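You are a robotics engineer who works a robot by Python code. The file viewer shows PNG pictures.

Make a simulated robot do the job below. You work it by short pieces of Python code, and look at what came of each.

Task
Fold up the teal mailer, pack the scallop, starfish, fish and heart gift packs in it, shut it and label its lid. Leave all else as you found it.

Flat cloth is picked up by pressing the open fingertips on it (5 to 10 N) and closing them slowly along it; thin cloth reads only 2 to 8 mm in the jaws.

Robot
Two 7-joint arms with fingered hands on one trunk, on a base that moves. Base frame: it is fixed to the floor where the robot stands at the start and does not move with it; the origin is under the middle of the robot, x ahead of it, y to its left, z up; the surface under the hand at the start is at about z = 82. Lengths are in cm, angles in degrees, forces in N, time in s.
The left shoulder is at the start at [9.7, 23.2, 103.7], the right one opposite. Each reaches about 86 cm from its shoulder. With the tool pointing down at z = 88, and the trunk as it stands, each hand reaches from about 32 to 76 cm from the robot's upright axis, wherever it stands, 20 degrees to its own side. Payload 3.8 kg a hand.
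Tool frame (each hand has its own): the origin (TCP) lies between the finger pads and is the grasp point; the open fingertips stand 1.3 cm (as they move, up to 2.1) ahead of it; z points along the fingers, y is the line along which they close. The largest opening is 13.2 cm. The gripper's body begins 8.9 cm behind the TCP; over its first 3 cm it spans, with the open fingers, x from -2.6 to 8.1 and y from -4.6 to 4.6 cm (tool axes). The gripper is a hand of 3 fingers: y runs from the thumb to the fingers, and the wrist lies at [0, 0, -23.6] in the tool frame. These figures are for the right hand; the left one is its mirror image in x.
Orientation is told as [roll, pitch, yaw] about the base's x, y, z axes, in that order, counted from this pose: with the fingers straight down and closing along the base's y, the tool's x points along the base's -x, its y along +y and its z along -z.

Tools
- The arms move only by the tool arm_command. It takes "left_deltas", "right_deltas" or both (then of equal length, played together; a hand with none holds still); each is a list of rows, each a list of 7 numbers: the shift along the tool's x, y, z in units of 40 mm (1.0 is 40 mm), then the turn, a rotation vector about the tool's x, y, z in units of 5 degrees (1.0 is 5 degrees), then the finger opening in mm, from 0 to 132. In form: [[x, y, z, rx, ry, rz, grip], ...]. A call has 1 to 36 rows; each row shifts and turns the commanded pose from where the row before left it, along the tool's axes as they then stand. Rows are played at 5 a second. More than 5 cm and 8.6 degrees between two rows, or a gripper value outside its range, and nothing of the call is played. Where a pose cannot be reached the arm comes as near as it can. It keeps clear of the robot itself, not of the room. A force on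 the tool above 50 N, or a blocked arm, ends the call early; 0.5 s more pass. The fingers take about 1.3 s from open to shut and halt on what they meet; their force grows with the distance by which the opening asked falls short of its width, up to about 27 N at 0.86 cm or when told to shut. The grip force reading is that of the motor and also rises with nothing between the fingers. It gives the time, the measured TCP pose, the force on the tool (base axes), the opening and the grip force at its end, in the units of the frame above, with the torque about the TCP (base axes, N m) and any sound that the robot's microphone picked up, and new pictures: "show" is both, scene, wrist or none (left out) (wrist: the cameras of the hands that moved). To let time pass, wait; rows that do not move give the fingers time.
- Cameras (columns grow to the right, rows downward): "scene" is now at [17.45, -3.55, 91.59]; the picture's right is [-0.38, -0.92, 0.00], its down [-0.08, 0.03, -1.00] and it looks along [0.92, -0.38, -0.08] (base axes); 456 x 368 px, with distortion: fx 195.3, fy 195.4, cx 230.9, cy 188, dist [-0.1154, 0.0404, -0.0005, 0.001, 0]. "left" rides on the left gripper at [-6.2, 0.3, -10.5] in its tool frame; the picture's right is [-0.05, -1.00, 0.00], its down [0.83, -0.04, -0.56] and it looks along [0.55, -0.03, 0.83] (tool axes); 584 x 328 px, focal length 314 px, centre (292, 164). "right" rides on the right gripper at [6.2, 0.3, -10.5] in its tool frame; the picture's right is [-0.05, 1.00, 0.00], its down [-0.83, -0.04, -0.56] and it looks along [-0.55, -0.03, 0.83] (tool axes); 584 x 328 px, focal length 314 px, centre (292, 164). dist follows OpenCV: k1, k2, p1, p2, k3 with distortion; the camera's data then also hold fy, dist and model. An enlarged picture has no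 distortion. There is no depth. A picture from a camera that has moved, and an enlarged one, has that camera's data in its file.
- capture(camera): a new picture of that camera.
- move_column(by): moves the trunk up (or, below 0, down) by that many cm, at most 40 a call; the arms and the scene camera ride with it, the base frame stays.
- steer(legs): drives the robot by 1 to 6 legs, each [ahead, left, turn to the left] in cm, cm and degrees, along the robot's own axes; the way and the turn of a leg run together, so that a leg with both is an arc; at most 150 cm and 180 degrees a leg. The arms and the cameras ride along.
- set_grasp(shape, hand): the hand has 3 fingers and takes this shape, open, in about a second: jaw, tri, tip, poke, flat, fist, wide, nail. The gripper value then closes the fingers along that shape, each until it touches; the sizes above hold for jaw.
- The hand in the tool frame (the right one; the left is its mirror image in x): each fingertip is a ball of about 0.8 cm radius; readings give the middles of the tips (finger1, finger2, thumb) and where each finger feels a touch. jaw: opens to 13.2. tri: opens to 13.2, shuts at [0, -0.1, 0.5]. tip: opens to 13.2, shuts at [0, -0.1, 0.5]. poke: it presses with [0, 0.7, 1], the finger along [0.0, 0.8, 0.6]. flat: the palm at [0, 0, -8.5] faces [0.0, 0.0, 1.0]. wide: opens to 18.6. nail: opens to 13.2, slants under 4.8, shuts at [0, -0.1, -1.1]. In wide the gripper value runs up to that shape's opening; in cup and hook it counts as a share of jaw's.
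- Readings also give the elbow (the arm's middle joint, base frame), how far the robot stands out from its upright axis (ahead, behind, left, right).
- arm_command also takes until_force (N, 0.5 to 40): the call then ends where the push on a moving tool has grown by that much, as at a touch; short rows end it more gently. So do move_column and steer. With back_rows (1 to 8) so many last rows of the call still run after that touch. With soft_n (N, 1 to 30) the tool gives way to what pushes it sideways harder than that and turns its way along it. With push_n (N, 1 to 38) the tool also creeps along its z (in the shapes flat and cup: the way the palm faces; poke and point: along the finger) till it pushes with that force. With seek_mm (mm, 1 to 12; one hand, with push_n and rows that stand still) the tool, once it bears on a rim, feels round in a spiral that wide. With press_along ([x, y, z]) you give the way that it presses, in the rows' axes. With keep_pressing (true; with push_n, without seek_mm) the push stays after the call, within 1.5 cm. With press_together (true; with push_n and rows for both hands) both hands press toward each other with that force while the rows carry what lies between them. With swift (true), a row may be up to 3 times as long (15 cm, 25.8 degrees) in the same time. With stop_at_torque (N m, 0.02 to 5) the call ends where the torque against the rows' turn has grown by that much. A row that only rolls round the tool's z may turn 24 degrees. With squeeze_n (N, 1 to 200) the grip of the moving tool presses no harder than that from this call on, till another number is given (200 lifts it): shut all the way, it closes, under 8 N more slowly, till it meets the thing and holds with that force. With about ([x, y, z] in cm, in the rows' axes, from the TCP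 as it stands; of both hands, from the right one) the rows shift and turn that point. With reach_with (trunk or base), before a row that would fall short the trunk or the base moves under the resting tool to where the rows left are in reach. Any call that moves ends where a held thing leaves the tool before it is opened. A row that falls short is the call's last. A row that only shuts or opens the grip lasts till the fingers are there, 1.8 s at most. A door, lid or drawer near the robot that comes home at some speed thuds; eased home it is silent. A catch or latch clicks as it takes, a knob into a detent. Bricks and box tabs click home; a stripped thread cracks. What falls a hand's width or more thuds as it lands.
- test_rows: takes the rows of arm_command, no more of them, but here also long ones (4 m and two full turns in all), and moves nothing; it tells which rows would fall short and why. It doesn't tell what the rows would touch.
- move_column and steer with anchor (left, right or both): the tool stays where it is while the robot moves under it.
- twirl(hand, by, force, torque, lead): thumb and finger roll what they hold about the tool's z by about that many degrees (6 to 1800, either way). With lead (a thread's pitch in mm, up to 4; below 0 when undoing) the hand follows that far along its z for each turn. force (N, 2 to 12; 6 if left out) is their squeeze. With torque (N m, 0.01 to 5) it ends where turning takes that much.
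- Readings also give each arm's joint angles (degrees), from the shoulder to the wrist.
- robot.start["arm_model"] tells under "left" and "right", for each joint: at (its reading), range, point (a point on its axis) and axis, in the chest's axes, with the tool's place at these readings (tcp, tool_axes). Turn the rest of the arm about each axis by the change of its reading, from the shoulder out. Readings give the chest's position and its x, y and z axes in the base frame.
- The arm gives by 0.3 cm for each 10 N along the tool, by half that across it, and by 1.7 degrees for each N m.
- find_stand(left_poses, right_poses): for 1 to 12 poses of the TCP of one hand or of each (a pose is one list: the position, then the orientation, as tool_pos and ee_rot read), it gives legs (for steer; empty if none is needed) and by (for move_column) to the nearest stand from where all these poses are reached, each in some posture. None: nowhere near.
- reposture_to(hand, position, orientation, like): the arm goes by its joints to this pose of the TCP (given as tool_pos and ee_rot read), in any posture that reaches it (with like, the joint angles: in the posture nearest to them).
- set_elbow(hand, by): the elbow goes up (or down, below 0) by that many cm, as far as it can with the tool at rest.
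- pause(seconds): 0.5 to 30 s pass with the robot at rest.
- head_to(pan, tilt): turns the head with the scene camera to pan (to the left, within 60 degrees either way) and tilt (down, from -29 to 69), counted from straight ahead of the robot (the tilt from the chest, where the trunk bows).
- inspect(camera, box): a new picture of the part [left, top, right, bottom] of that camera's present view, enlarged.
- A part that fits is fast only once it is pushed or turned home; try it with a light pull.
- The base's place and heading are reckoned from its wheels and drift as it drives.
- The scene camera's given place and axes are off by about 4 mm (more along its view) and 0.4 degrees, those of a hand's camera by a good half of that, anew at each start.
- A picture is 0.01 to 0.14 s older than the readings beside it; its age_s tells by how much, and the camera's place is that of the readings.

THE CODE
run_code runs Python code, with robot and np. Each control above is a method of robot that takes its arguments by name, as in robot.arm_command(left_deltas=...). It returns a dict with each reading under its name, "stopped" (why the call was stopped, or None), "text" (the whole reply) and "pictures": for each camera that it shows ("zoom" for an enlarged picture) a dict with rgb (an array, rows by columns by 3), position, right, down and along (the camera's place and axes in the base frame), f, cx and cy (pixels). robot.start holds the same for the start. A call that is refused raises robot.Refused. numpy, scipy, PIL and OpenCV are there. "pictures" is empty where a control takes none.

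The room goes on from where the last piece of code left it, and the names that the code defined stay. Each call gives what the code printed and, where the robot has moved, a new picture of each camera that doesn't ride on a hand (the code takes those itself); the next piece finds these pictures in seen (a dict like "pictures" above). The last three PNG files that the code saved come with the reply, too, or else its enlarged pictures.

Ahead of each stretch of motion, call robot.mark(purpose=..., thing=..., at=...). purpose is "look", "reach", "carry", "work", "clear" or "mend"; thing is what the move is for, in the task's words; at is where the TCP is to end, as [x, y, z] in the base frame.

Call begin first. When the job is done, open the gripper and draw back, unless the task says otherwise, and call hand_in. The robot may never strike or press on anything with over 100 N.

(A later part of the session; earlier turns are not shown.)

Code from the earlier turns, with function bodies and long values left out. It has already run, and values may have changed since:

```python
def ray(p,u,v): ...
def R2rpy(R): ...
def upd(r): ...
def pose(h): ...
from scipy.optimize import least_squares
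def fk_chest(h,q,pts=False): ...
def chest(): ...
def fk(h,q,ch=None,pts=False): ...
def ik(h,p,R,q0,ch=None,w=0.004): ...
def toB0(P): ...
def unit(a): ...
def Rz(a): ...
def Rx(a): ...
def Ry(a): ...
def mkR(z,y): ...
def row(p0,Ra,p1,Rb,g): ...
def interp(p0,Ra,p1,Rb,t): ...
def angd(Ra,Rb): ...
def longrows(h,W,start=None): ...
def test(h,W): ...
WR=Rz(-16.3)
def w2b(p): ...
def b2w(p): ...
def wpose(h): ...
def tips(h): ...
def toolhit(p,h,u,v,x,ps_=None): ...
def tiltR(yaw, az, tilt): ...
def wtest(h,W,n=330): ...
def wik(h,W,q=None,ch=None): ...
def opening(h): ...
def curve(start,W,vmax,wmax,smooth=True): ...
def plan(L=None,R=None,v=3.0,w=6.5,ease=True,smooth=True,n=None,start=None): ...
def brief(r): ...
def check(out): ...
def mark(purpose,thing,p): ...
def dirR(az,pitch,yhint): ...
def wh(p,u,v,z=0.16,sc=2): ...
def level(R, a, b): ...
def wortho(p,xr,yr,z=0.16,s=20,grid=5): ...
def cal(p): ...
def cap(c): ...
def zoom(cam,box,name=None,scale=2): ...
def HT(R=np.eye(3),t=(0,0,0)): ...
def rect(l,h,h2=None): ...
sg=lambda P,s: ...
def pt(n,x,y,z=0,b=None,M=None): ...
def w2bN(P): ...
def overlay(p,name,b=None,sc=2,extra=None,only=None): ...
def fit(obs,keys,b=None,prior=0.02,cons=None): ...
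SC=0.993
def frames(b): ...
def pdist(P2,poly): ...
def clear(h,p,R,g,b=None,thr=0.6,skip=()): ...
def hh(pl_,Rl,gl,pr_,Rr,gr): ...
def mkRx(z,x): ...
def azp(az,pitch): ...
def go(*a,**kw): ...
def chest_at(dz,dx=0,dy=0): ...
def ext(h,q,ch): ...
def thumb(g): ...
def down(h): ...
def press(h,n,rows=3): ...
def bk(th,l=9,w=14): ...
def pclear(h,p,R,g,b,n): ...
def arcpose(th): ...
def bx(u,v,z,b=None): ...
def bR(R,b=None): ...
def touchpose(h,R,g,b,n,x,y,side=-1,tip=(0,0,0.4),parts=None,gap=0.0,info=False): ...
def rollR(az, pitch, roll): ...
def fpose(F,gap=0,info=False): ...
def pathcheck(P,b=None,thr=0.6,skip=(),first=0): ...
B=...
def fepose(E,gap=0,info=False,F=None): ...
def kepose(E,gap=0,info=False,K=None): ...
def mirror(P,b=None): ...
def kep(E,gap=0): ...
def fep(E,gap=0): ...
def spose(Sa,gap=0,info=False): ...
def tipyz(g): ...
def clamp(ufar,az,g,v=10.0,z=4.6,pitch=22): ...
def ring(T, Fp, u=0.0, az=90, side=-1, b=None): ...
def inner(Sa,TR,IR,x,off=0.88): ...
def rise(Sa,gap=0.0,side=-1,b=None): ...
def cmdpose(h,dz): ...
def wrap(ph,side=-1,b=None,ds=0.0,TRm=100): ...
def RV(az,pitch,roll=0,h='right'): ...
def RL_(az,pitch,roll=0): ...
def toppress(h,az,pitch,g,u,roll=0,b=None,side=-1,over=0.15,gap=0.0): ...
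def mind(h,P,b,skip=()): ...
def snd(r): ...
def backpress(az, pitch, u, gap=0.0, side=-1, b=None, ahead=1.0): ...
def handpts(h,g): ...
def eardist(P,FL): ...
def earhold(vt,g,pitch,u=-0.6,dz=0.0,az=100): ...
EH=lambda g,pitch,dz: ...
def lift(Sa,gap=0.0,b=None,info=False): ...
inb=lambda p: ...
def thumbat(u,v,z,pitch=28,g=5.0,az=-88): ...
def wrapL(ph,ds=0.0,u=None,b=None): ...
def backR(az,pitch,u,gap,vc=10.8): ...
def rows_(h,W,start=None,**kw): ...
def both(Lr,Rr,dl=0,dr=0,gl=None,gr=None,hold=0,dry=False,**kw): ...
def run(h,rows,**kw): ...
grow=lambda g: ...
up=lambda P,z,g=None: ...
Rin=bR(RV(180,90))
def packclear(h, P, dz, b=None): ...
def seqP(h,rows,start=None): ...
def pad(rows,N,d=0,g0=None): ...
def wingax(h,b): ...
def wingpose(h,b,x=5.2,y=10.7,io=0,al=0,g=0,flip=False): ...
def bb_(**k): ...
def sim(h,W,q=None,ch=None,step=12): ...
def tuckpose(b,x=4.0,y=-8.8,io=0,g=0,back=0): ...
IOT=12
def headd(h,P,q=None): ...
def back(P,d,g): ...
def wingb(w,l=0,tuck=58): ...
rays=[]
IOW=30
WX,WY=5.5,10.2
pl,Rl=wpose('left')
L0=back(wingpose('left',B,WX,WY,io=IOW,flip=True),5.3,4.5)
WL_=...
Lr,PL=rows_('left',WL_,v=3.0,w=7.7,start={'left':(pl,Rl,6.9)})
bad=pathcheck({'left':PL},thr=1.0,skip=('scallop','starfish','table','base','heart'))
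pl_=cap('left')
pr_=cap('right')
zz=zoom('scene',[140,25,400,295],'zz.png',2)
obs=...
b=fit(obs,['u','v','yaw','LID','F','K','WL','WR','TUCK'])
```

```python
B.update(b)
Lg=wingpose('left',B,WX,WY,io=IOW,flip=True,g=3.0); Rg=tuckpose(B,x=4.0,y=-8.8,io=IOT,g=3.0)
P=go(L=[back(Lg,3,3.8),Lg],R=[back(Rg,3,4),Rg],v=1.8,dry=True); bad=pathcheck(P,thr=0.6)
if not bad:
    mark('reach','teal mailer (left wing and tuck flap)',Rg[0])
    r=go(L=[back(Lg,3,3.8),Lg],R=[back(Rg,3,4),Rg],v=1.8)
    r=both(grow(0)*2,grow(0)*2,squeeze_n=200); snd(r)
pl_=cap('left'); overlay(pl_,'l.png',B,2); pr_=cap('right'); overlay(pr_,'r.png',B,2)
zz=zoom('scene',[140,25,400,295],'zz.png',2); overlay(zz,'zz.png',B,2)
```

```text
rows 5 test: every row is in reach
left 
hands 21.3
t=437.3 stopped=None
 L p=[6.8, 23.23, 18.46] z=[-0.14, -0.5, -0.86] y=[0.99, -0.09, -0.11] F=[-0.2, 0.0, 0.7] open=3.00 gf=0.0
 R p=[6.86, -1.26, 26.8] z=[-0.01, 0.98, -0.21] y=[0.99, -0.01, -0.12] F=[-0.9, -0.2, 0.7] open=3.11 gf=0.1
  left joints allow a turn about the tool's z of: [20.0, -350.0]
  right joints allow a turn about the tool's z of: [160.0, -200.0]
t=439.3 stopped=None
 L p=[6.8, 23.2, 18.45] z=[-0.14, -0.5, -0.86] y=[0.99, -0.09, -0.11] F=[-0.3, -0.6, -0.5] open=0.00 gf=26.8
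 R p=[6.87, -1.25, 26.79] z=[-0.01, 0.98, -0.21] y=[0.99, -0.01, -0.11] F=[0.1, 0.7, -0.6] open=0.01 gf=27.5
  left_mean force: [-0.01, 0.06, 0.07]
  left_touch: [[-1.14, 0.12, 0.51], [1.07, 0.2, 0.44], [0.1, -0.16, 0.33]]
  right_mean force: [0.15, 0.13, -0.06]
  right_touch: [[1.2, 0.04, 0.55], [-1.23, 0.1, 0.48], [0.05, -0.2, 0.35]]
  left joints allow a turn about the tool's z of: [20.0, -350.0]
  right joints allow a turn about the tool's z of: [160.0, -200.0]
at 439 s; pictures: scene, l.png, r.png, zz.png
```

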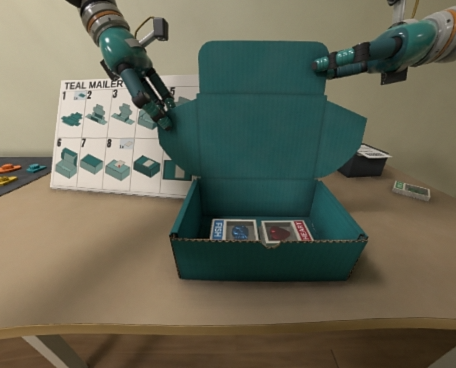

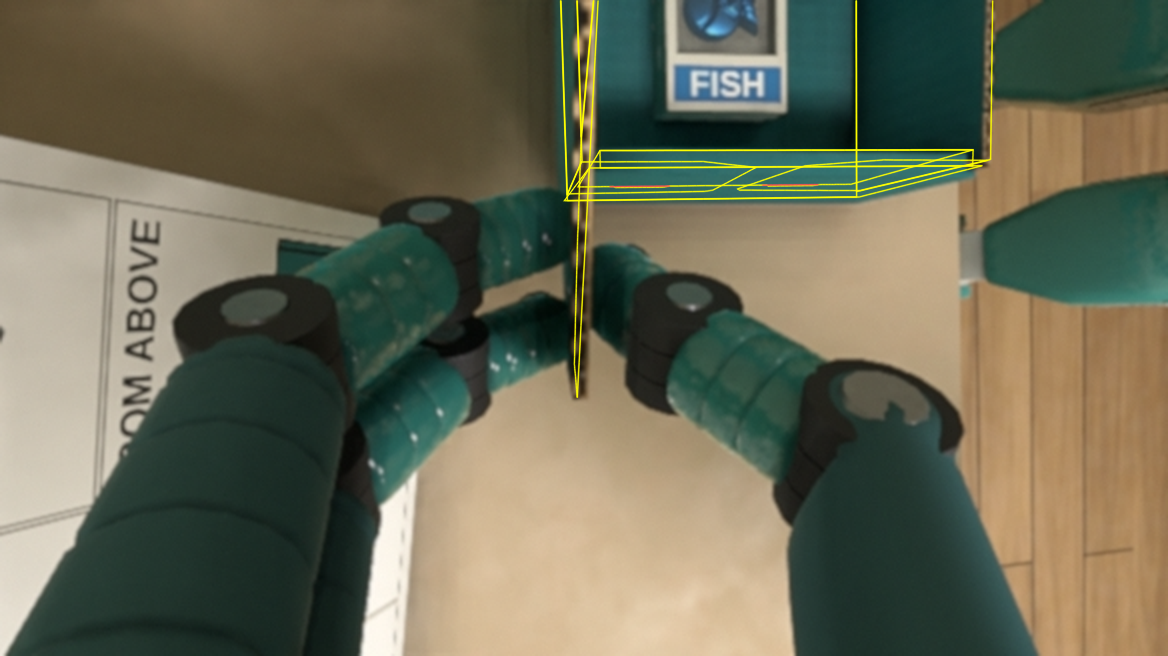

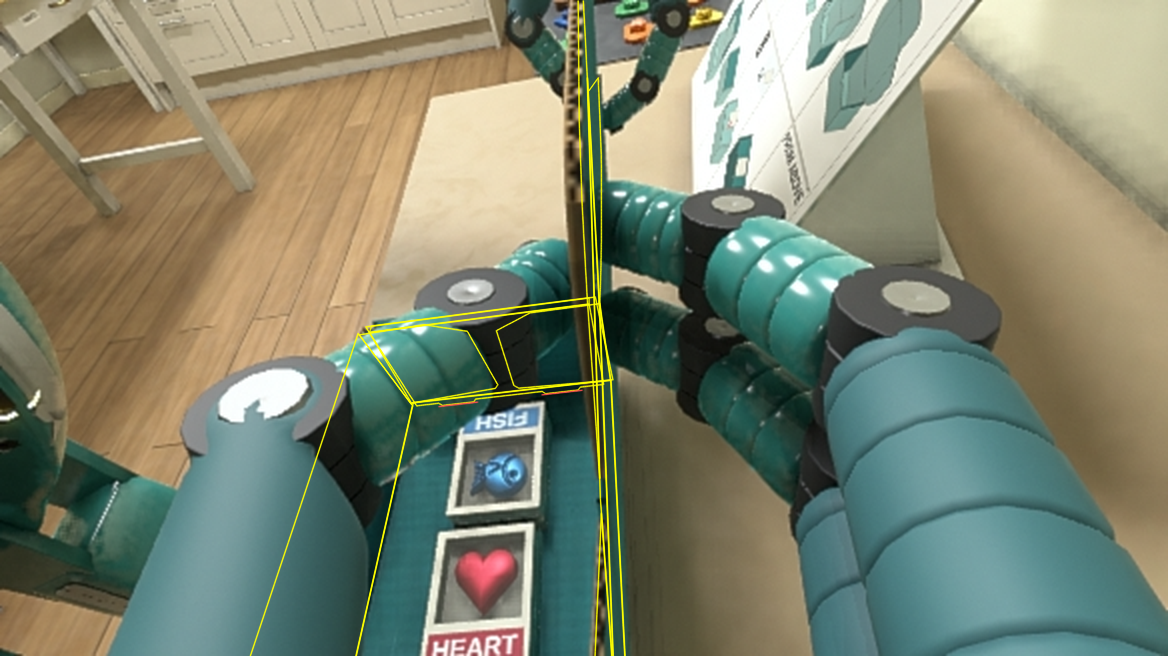

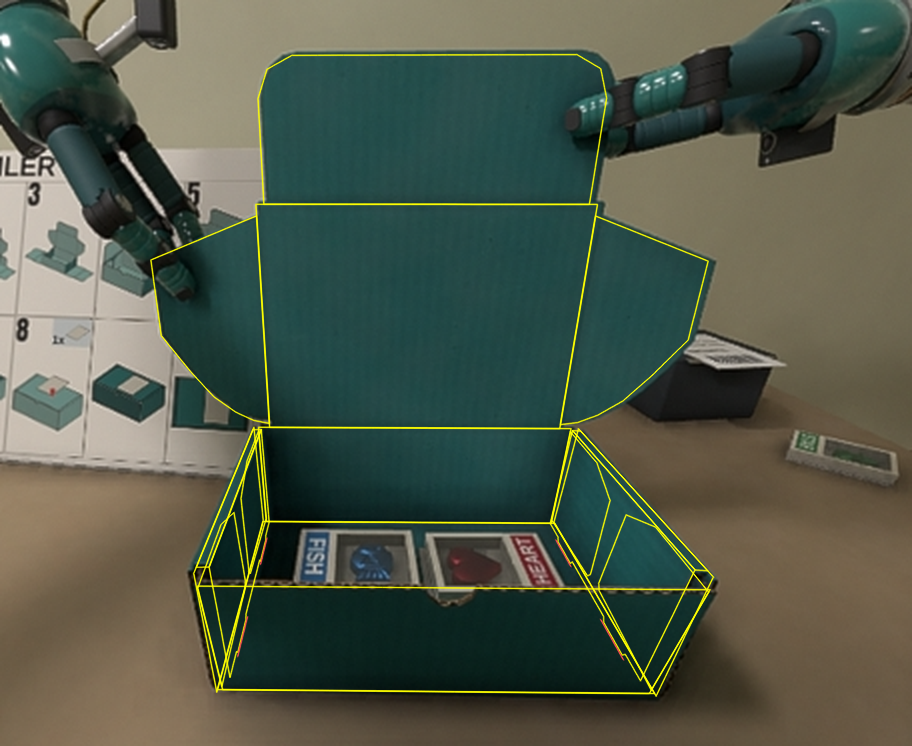

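```python
def rigid(P,n,b0,b1,g=None):
    A=frames(b1)[n]@np.linalg.inv(frames(b0)[n]); return (A[:3,:3]@P[0]+A[:3,3],A[:3,:3]@P[1],P[2] if g is None else g)
P0=(*wpose('right'),0.0)
ts=np.linspace(0,115,9)[1:]
W=[rigid(P0,'TUCK',B,bb_(TUCK=t)) for t in ts]
print([mind('right',P,bb_(TUCK=t),skip=('TUCK',)) for P,t in zip(W,ts)][-3:])
mark('work','teal mailer (tuck flap)',W[-1][0])
r=go(R=W,w=6.5,until_force=10); snd(r)
bt=bb_(TUCK=110)
pl_=cap('left'); overlay(pl_,'l.png',bt,2); pr_=cap('right'); overlay(pr_,'r.png',bt,2)
zz=zoom('scene',[140,25,400,295],'zz.png',2); overlay(zz,'zz.png',bt,2)
```

```text
[(1.9, 'LID:f2T+'), (1.9, 'LID:f2T+'), (1.4, 'WR:thm+')]
t=441.6 stopped=stopped in row 9 (right hand): the force on the tool changed by as much as was asked; the commanded pose now lies on the row's line, as far along as the tool got
 L p=[6.83, 23.19, 18.48] z=[-0.14, -0.5, -0.86] y=[0.99, -0.09, -0.11] F=[-0.4, -0.9, 0.7] open=0.00 gf=27.2
 R p=[4.28, -1.27, 26.63] z=[0.13, 0.98, -0.16] y=[0.83, -0.02, 0.55] F=[0.6, 0.9, 1.9] open=0.01 gf=27.4
  left_touch: [[-1.08, 0.14, 0.55], [1.2, 0.22, 0.51], [0.0, -0.08, 0.29]]
  right_touch: [[1.33, 0.37, 0.46], [-0.98, -0.11, 0.36], [-0.14, -0.18, 0.31]]
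  right joints allow a turn about the tool's z of: [200.0, -170.0]
  stopped in row 9 (right hand): the force on the tool changed by as much as was asked; the commanded pose now lies on the row's line, as far along as the tool got
at 442 s; pictures: scene, l.png, r.png, zz.png
```

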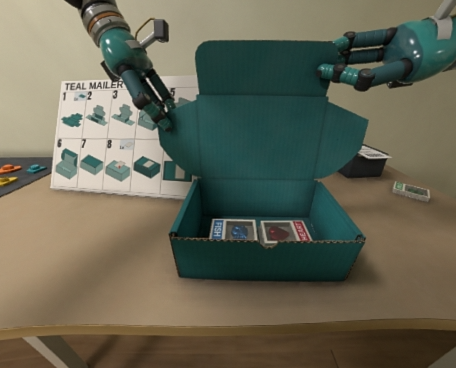

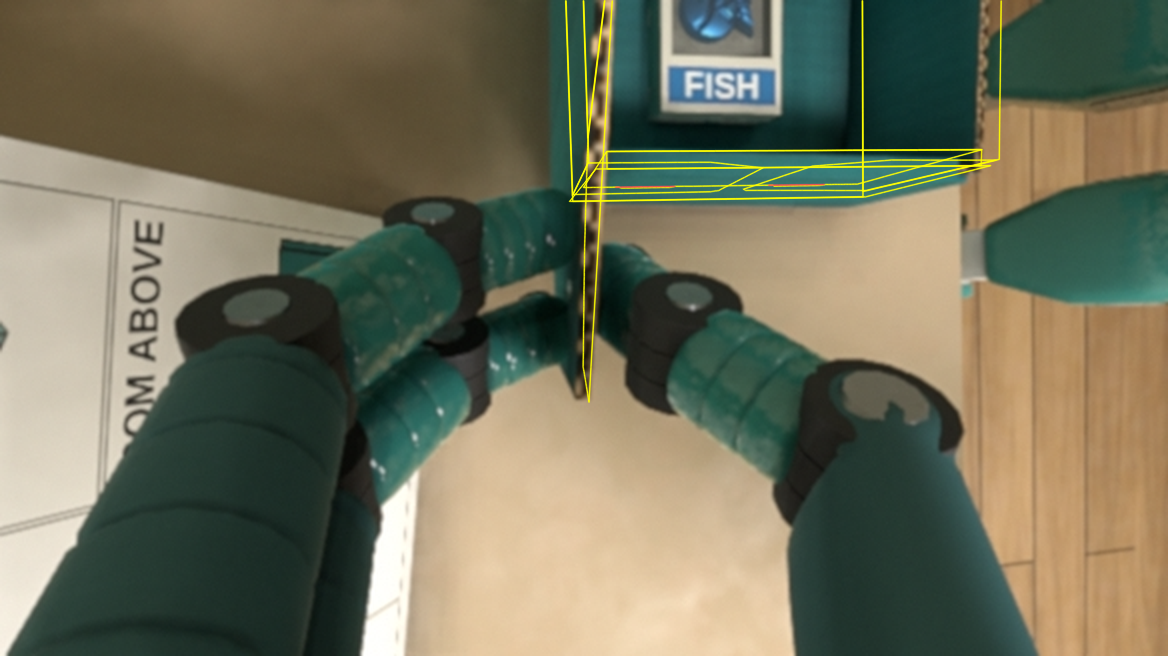

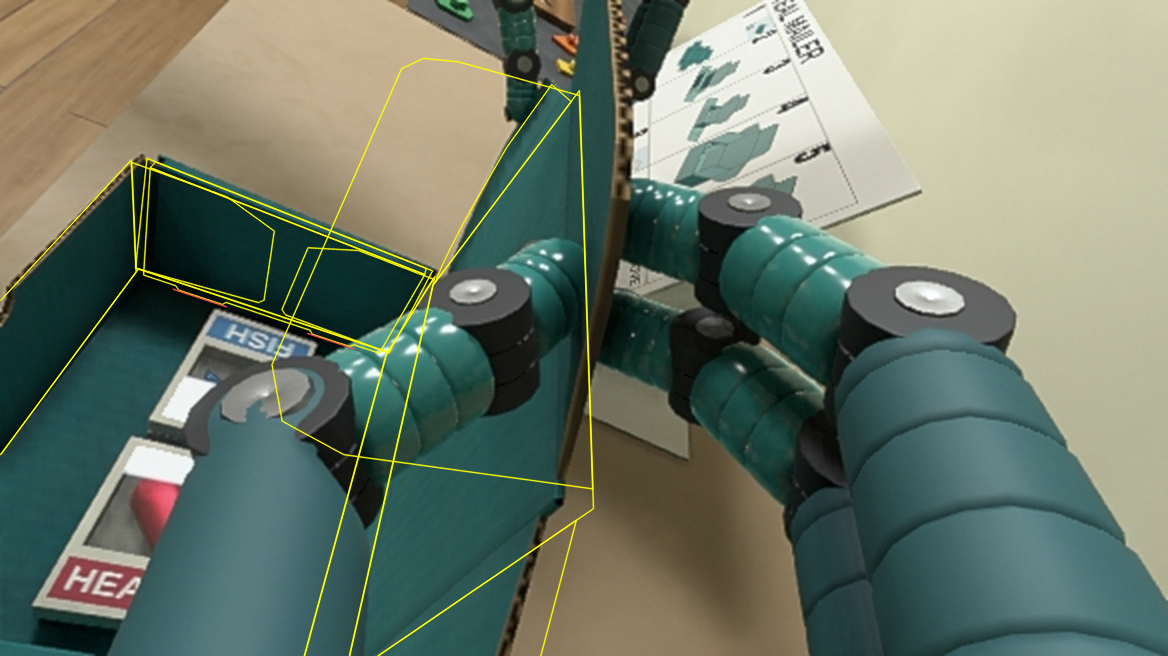

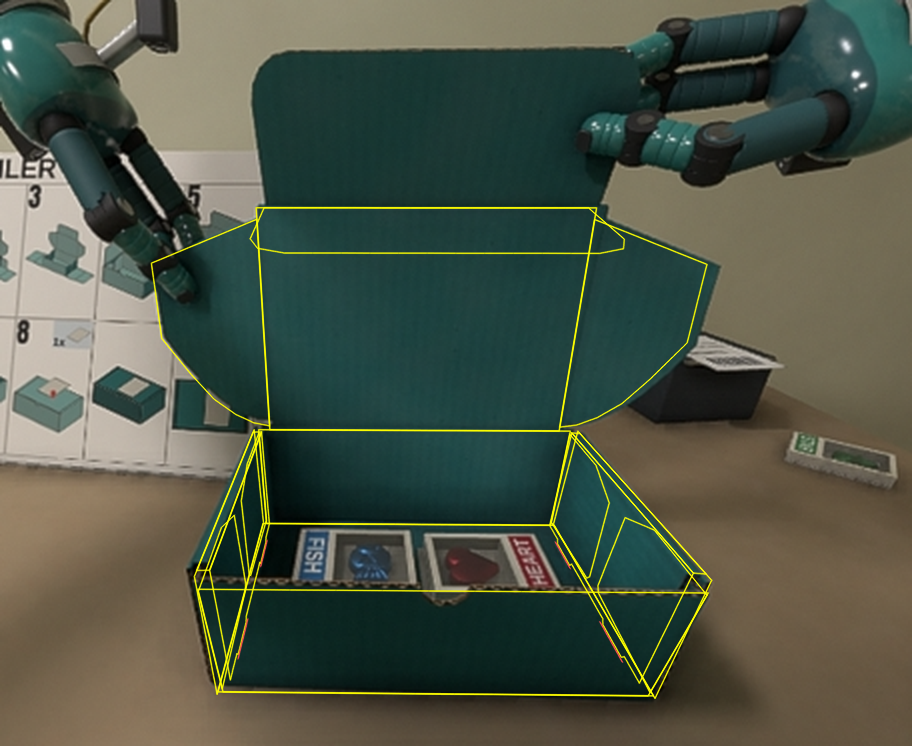

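```python
obs=[(zz,2,[('LID',14.65,10.55,258,207),('LID',14.65,-10.55,608,205),('WL',7.25,-11.4,150,263),('WR',7.25,11.4,720,266),('F',8.1,-11.5,188,578),('F',8.1,11.5,712,588),('LID',0,10.55,266,428),('LID',0,-10.55,567,430),('TUCK',7.55,8,285,51)]),
(pl_,2,[('WL',7.25,-11.4,582,398)]),
(pr_,2,[('TUCK',5.5,-10.05,622,195),('LID',14.65,-10.55,560,503),('F',8.1,-11.37,138,157)])]
b=fit(obs,['u','v','yaw','LID','K','WL','WR','TUCK'],b=bb_(TUCK=30))
overlay(pr_,'r.png',b,2); overlay(zz,'zz.png',b,2)
pr,Rr_=wpose('right'); M=frames(b)['TUCK']; print(np.round((np.linalg.inv(M)@np.r_[pr,1])[:3],2), np.round(M[:3,:3].T@Rr_/SC,2), np.round(pt('TUCK',0,-8.8,b=b),2), np.round(pt('TUCK',0,-8.8),2))
```

```text
{'u': -2.66, 'v': 7.57, 'yaw': -1.73, 'LID': -2.73, 'K': 89.84, 'WL': -9.13, 'WR': 5.85, 'TUCK': 20.64} res [0.29 0.14 0.18 0.03 0.25 0.37 0.25 0.47 0.2  0.1  1.52 0.41 0.19]
[ 3.91 -8.69 -0.19] [[ 0.94  0.27 -0.19]
 [ 0.19  0.    0.98]
 [ 0.26 -0.96 -0.05]] [ 5.28 -1.41 22.87] [ 6.52 -1.42 22.79]
at 442 s; pictures: r.png, zz.png
```

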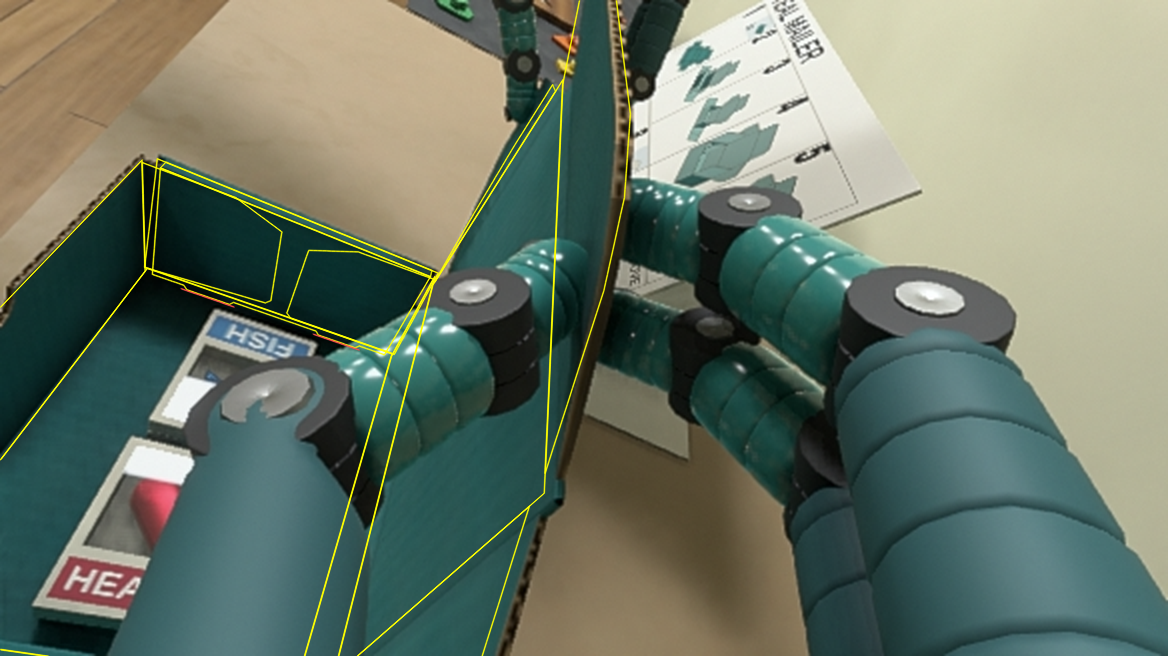

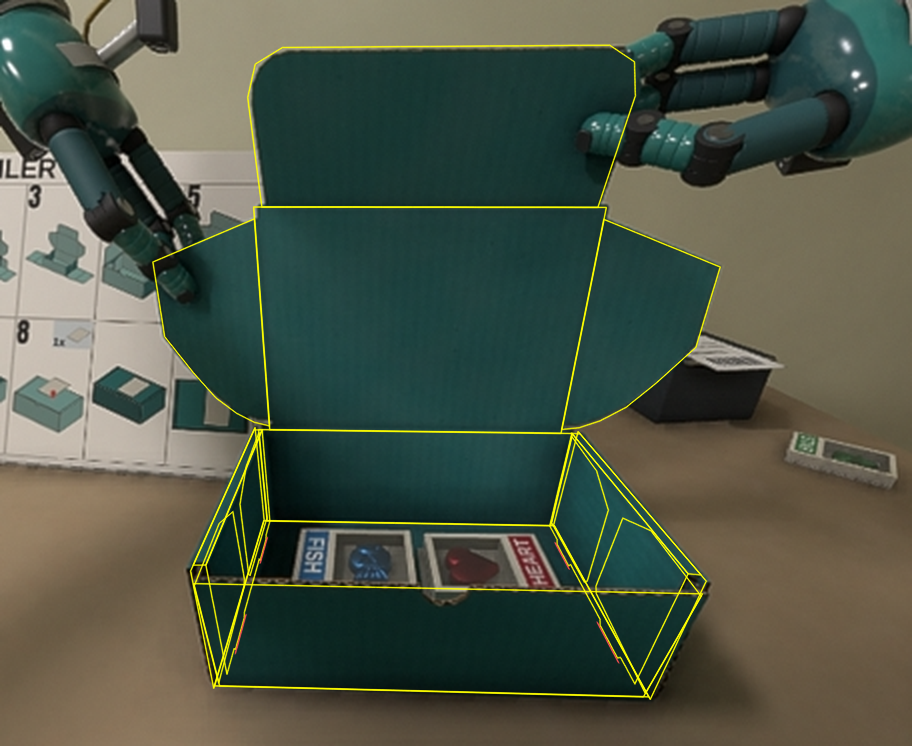

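```python
B1=dict(b); B1['K']-=0.3
P0=(*wpose('right'),0.0)
ts=np.linspace(B1['TUCK'],110,8)[1:]
W=[rigid(P0,'TUCK',B1,{**B1,'TUCK':t}) for t in ts]
print([mind('right',P,{**B1,'TUCK':t},skip=('TUCK',)) for P,t in zip(W,ts)][-3:])
mark('work','teal mailer (tuck flap)',W[-1][0])
r=go(R=W,w=6.5,until_force=22); snd(r)
bt={**B1,'TUCK':110}
pl_=cap('left'); overlay(pl_,'l.png',bt,2); pr_=cap('right'); overlay(pr_,'r.png',bt,2)
zz=zoom('scene',[140,25,400,295],'zz.png',2); overlay(zz,'zz.png',bt,2)
```

```text
[(2.1, 'LID:f2T+'), (1.8, 'WR:thm+'), (0.8, 'WR:thm+')]
t=445.2 stopped=None
 L p=[6.94, 23.05, 18.29] z=[-0.13, -0.5, -0.86] y=[0.99, -0.08, -0.11] F=[-0.4, -1.7, 1.4] open=0.00 gf=26.9
 R p=[1.8, -1.11, 21.74] z=[0.19, 0.98, 0.1] y=[-0.54, 0.02, 0.84] F=[0.3, 1.4, 0.3] open=0.01 gf=27.0
  left_touch: [[-1.13, 0.2, 0.48], [1.18, 0.2, 0.57], [0.06, -0.2, 0.31]]
  right_touch: [[1.35, 0.55, 0.5], [-1.02, -0.07, 0.44], [-0.15, -0.23, 0.42]]
  right joints allow a turn about the tool's z of: [300.0, -70.0]
at 445 s; pictures: scene, l.png, r.png, zz.png
```

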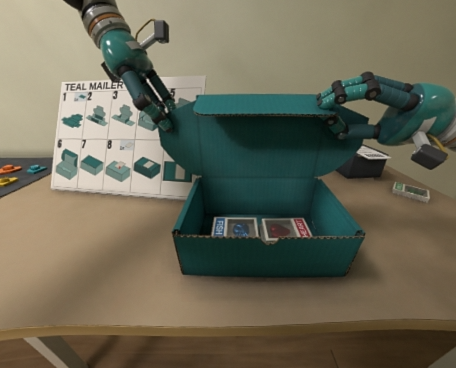

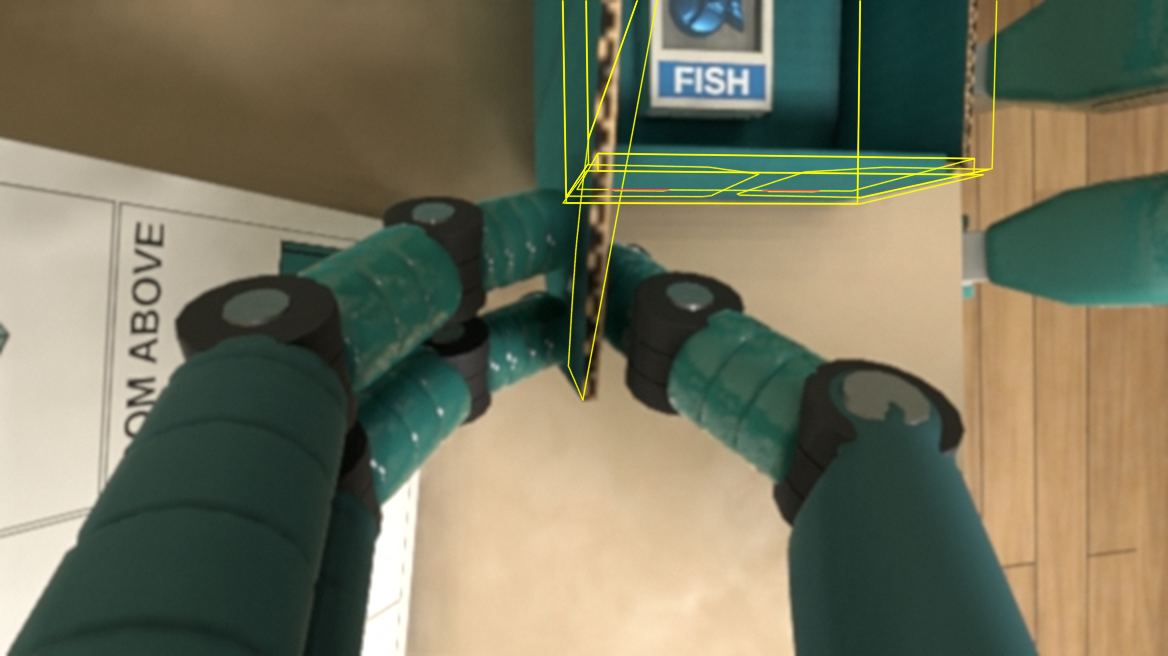

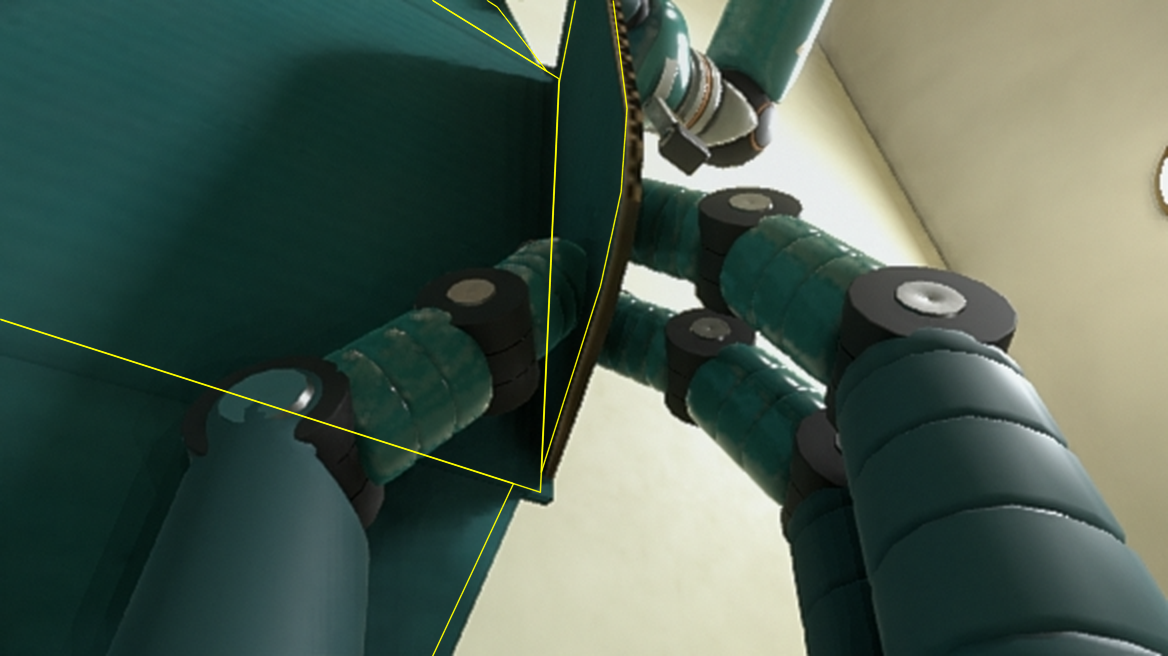

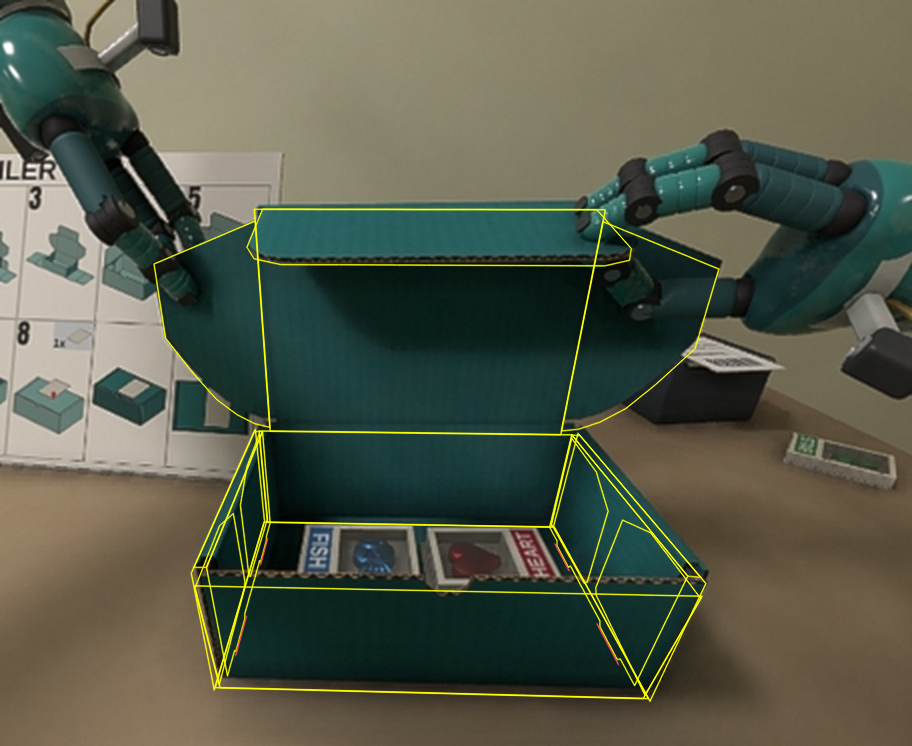

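```python
obs=[(zz,2,[('LID',14.65,10.55,257,207),('WL',7.25,-11.4,151,262),('WR',7.25,11.4,721,263),('F',8.1,-11.5,195,571),('F',8.1,11.5,708,579),('F',0,-11.5,217,676),('F',0,11.5,655,685),('LID',0,10.55,268,426),('LID',0,-10.55,566,429),('TUCK',7.55,8,283,259)]),
(pl_,2,[('WL',7.25,-11.4,591,399)]),
(pr_,2,[('TUCK',5.5,-10.05,632,197),('LID',14.65,-10.55,549,503),('LID',14.65,10.55,556,70)])]
B2=fit(obs,['u','v','yaw','LID','K','WL','WR','TUCK'],b=bt)
overlay(zz,'zz.png',B2,2)
pr,Rr_=wpose('right')
b3={**B2,'TUCK':60,'LID':B2['LID']-2}
R0=back(wingpose('right',b3,WX,WY,io=IOW),5.5,4.5)
p1=pr+Rr_[:,1]*1.8+[0,0,0.5]
WR_=[(p1,Rr_,4.2),(p1-Rr_[:,2]*5+[0,0,1.5],Rr_,4.5),(np.array([3.5,-12.5,26.2]),interp(pr,Rr_,R0[0],R0[1],0.5)[1],4.5),R0]
Rr,PR=rows_('right',WR_,v=2.2,w=7.5); print(len(Rr))
for i,P in enumerate(PR): print(i,np.round(P[0],1),round(P[2],1),clear('right',*P,{**B2,'TUCK':max(60,107-15*i)},1.2))
print(check({'right_deltas':Rr})[1][:150])
```

```text
{'u': -2.0, 'v': 7.39, 'yaw': -2.31, 'LID': 0.65, 'K': 90.91, 'WL': -9.07, 'WR': -2.71, 'TUCK': 104.32} res [0.14 0.25 0.28 0.17 0.52 0.29 0.69 0.46 0.35 0.21 0.27 0.89 0.44 0.43]
Traceback (most recent call last):
  File "code18", line 18, in plan
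    st=(start or {}).get(h) or (*wpose(h),S['g'][h]); C[h]=(st,)+curve(st,W,v,w,smooth)
                                 ~~~~~^^^
  File "code15", line 5, in wpose
    def wpose(h): p,R=pose(h); return b2w(p),WR.T@R
                      ~~~~^^^
  File "code10", line 13, in pose
    r=S['last']; return np.array(r[h+'_tool_pos'],float), rpy2R(r[h+'_ee_rot'])
                                                          ~~~~~^^^^^^^^^^^^^^^^
  File "code10", line 6, in rpy2R
    def rpy2R(e): return Rot.from_euler('xyz',e,degrees=True).as_matrix()@R0
                         ~~~~~~~~~~~~~~~~~~~~~~~~~~~~~~~~~~~~~~~~~~~~~~~~^~~
ValueError: setting an array element with a sequence. The requested array has an inhomogeneous shape after 1 dimensions. The detected shape was (3,) + inhomogeneous part.
at 445 s; pictures: zz.png
```

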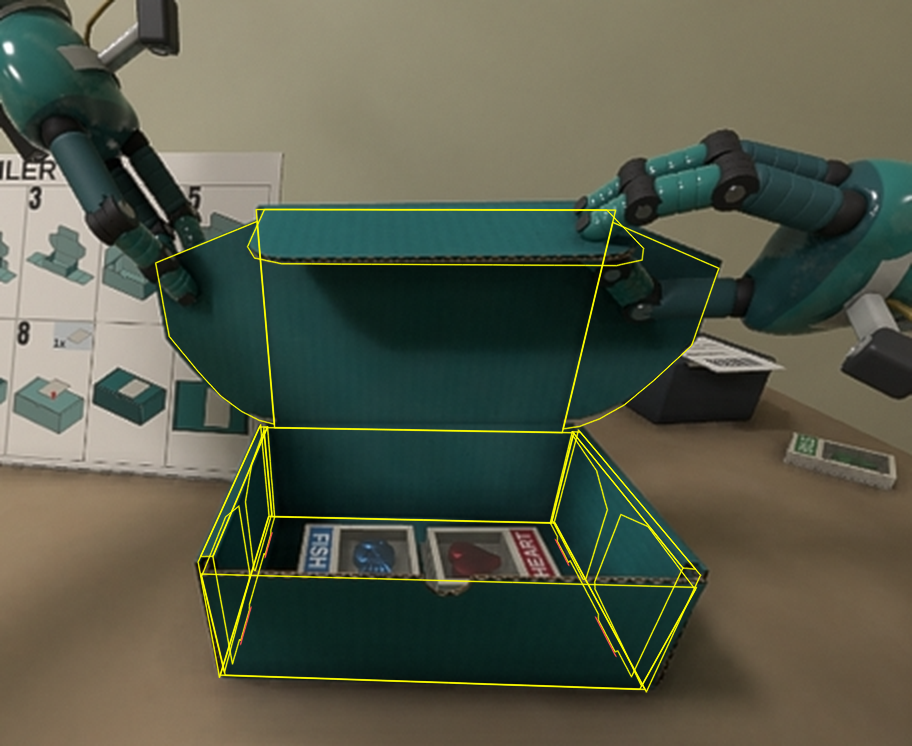

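```python
R0=np.diag([-1.,1.,-1.])
import types,dis
G=globals(); used={}
def gl(co):
    s={i.argval for i in dis.get_instructions(co) if i.opname=='LOAD_GLOBAL'}
    for k in co.co_consts:
        if isinstance(k,types.CodeType): s|=gl(k)
    return s
for n_,f_ in list(G.items()):
    if isinstance(f_,types.FunctionType) and f_.__globals__ is G:
        for k in gl(f_.__code__):
            if k in G and not callable(G[k]) and not isinstance(G[k],types.ModuleType): used.setdefault(k,[]).append(n_)
print({k:v[:4] for k,v in used.items()})
print(wpose('right'))
```

```text
{'robot': ['zoom', 'tiles', 'test', 'brief'], 'R0': ['rpy2R', 'R2rpy', 'tiltR'], 'S': ['upd', 'pose', 'chest', 'tips'], 'AM': ['fk_chest', 'ik'], 'WR': ['w2b', 'b2w', 'wpose', 'wtest'], 'WO': ['w2b', 'b2w', 'wortho', 'w2bN'], 'SC': ['frames', 'inner', 'touchpose', 'ring'], 'B': ['pt', 'overlay', 'fit', 'clear'], 'POLY': ['overlay', 'clear', 'pclear', 'touchpose'], 'SHEET': ['clear'], 'OBS': ['clear'], 'Bf': ['bk'], 'Mv': ['mirror'], 'rays': ['f'], 'r0': ['f'], 'UC': ['lift', 'wrapL'], 'HR': ['headd'], 'head': ['headd'], 'DV': ['wingb'], 'DU': ['wingb']}
(array([ 1.80357025, -1.10834758, 21.74      ]), array([[-0.8220738 , -0.53650139,  0.19068543],
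       [ 0.21566702,  0.01654625,  0.97632677],
       [-0.5269558 ,  0.84373721,  0.10210342]]))
at 445 s; pictures: none, as the robot has not moved
```

```python
pr,Rr_=wpose('right')
b3={**B2,'TUCK':60,'LID':-2,'K':88.5,'yaw':-1,'WR':3}
RW0=back(wingpose('right',b3,WX,WY,io=IOW),5.8,4.5)
p1=pr+Rr_[:,1]*1.8+[0,0,0.5]
WR_=[(p1,Rr_,4.2),(p1-Rr_[:,2]*5+[0,0,1.5],Rr_,4.5),(np.array([3.8,-12.5,26.4]),interp(pr,Rr_,RW0[0],RW0[1],0.5)[1],4.5),RW0]
Rr,PR=rows_('right',WR_,v=2.2,w=7.5); print(len(Rr))
for i,P in enumerate(PR): print(i,np.round(P[0],1),round(P[2],1),clear('right',*P,{**B2,'TUCK':max(60,107-15*i)},1.2),'|',clear('right',*P,b3,1.2,('TUCK',)))
print(check({'right_deltas':Rr})[1][:150])
```

```text
18
0 [ 1.6 -1.1 22.2] 0.8 LID:thm+ 0.9 TUCK:thT+ -0.0 WR:thm+ 0.6 | 
1 [ 1.2 -1.1 23.2] 2.6 LID:thm+ 1.0 TUCK:thT+ 0.5 WR:thm+ 0.9 | 
2 [ 0.7 -1.2 23.9] 4.2 LID:thd+ 1.2 TUCK:f1T- 0.7 WR:thm+ 1.2 | 
3 [ 0.2 -3.2 24.3] 4.4 TUCK:f1T- 0.0 | 
4 [-0.1 -5.7 24.7] 4.5  | 
5 [ 0.  -7.2 25. ] 4.5  | 
6 [ 0.6 -8.7 25.4] 4.5  | 
7 [  1.3 -10.1  25.8] 4.5  | 
8 [  2.2 -11.3  26.1] 4.5  | 
9 [  3.  -12.1  26.3] 4.5  | 
10 [  3.7 -12.5  26.4] 4.5  | 
11 [  4.1 -12.5  26.3] 4.5  | 
12 [  4.5 -12.5  26.1] 4.5  | 
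13 [  4.9 -12.4  25.7] 4.5  | 
14 [  5.3 -12.3  25.2] 4.5  | 
15 [  5.5 -12.   24.5] 4.5  | 
16 [  5.7 -11.7  23.8] 4.5  | 
17 [  5.8 -11.6  23.5] 4.5  | 
every row is in reach
right fingertips at the last pose, as now bent (base frame): [[44.9, -27.5, 104.5], [46.2, -25.8, 105.8], [46.9, -27.2, 105.2]]
at 445 s; pictures: scene
```

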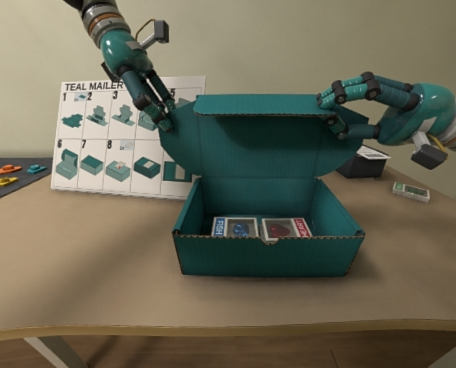

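```python
Rr,PR=rows_('right',WR_,v=2.2,w=7.5,start={'right':(pr,Rr_,3.0)})
mark('reach','teal mailer (right wing of the lid)',RW0[0])
r=run('right',grow(1.6)+Rr); snd(r)
pl_=cap('left'); overlay(pl_,'l.png',b3,2); pr_=cap('right'); overlay(pr_,'r.png',b3,2)
zz=zoom('scene',[140,25,400,295],'zz.png',2)
```

```text
t=450.1 stopped=None
 L p=[6.94, 23.09, 18.29] z=[-0.14, -0.49, -0.86] y=[0.99, -0.09, -0.11] F=[0.5, 1.2, 1.1] open=0.00 gf=27.3
 R p=[5.76, -11.62, 23.49] z=[-0.01, 0.5, -0.87] y=[-1.0, 0.07, 0.05] F=[0.2, 0.4, -0.5] open=4.46 gf=0.1
  left_touch: [[-1.25, 0.17, 0.51], [1.04, 0.11, 0.44], [-0.07, -0.24, 0.32]]
  right joints allow a turn about the tool's z of: [310.0, -30.0]
at 450 s; pictures: scene, l.png, r.png, zz.png
```

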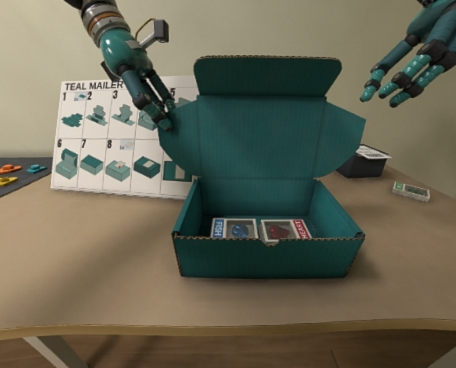

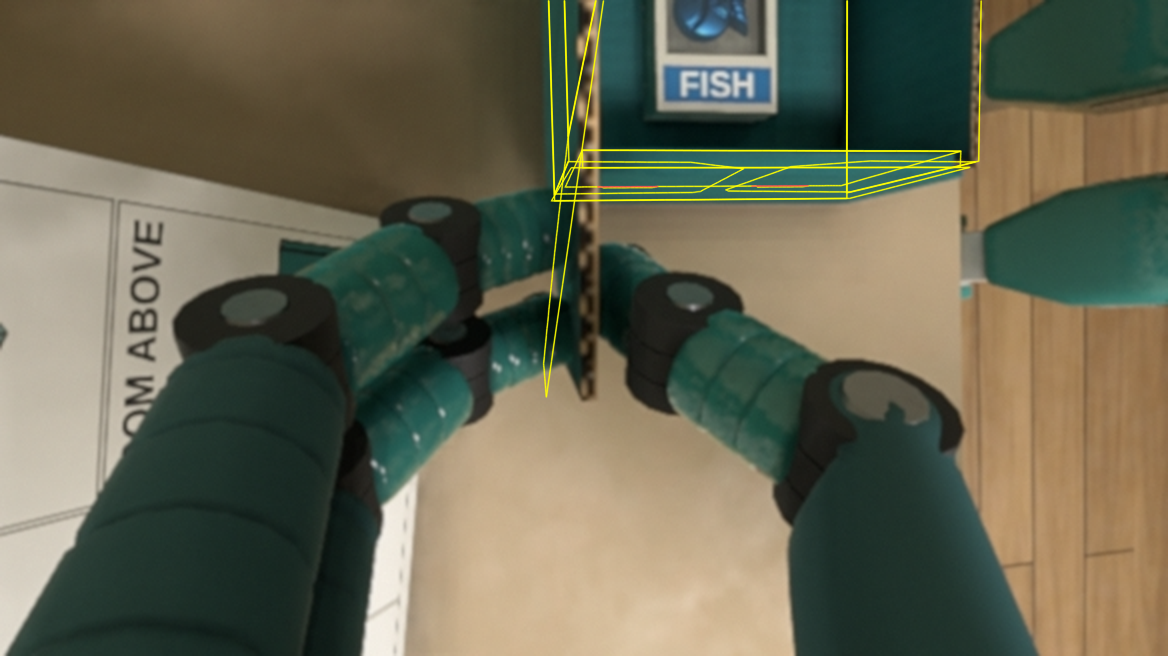

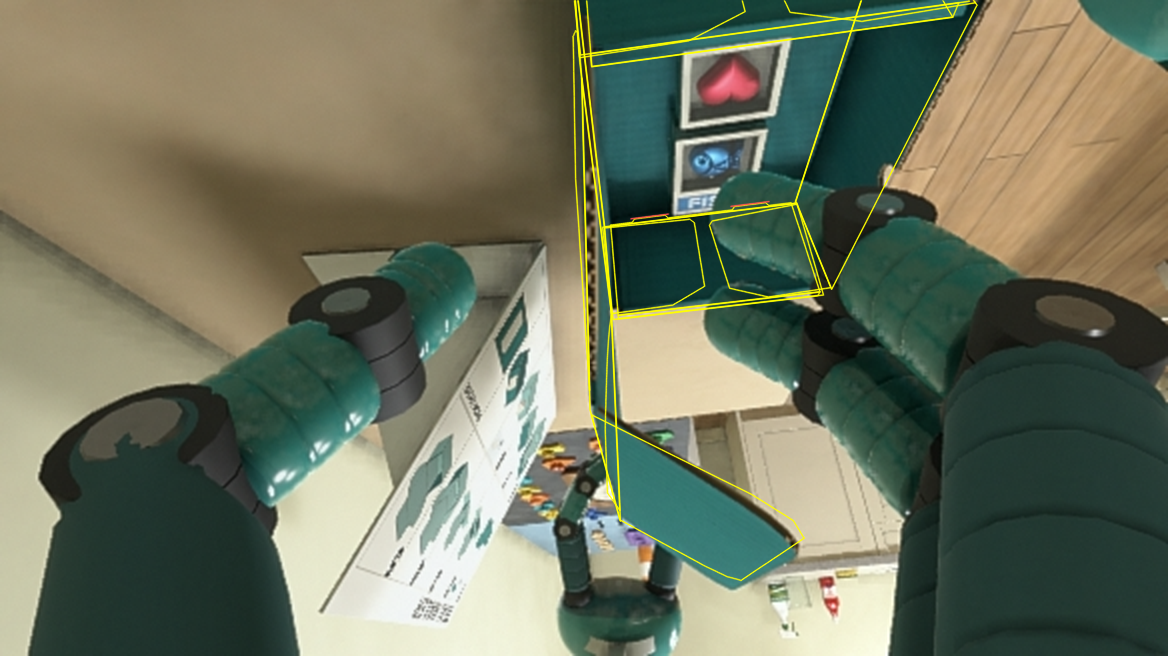

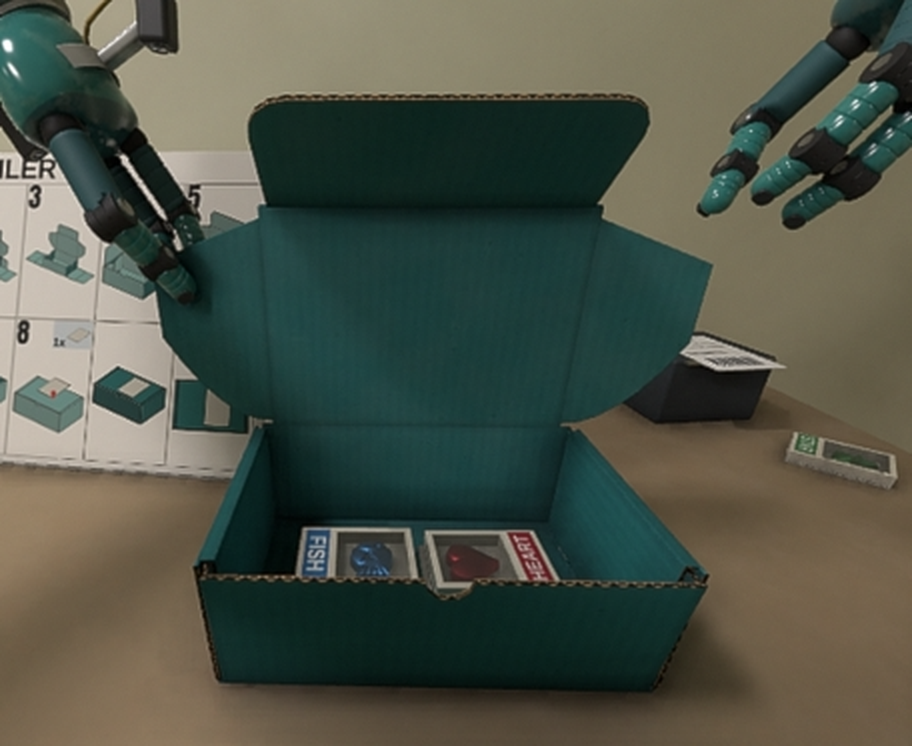

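```python
obs=[(zz,2,[('LID',14.65,10.55,260,208),('LID',14.65,-10.55,601,207),('WR',7.25,11.4,712,265),('F',8.1,-11.5,195,577),('F',8.1,11.5,708,586),('F',0,-11.5,218,682),('F',0,11.5,655,690),('LID',0,10.55,269,425),('LID',0,-10.55,564,427),('TUCK',7.55,8,286,97),('TUCK',7.55,-8,612,97)]),
(pl_,2,[('WL',7.25,-11.4,588,398)]),
(pr_,2,[('WR',7.25,11.4,591,170),('LID',14.65,-10.55,596,410),('LID',14.65,10.55,620,520)])]
b=fit(obs,['u','v','yaw','LID','K','WL','WR','TUCK'],b=b3)
overlay(pr_,'r.png',b,2); overlay(pl_,'l.png',b,2); overlay(zz,'zz.png',b,2)
pl,Rl=wpose('left'); M=frames(b)['WL']; print('L in wing',np.round((np.linalg.inv(M)@np.r_[pl,1])[:3],2), np.round(M[:3,:3].T@Rl/SC,2),SC)
```

```text
{'u': -2.38, 'v': 7.37, 'yaw': -1.43, 'LID': -3.16, 'K': 88.3, 'WL': -2.71, 'WR': 4.66, 'TUCK': 53.36} res [0.1  0.02 0.07 0.17 0.15 0.22 0.4  0.29 0.33 0.22 0.44 0.08 0.09 0.16
 0.09]
L in wing [  5.52 -10.09  -0.13] [[ 0.87 -0.02 -0.5 ]
 [ 0.5   0.03  0.87]
 [ 0.   -1.    0.03]] 0.993
at 450 s; pictures: r.png, l.png, zz.png
```

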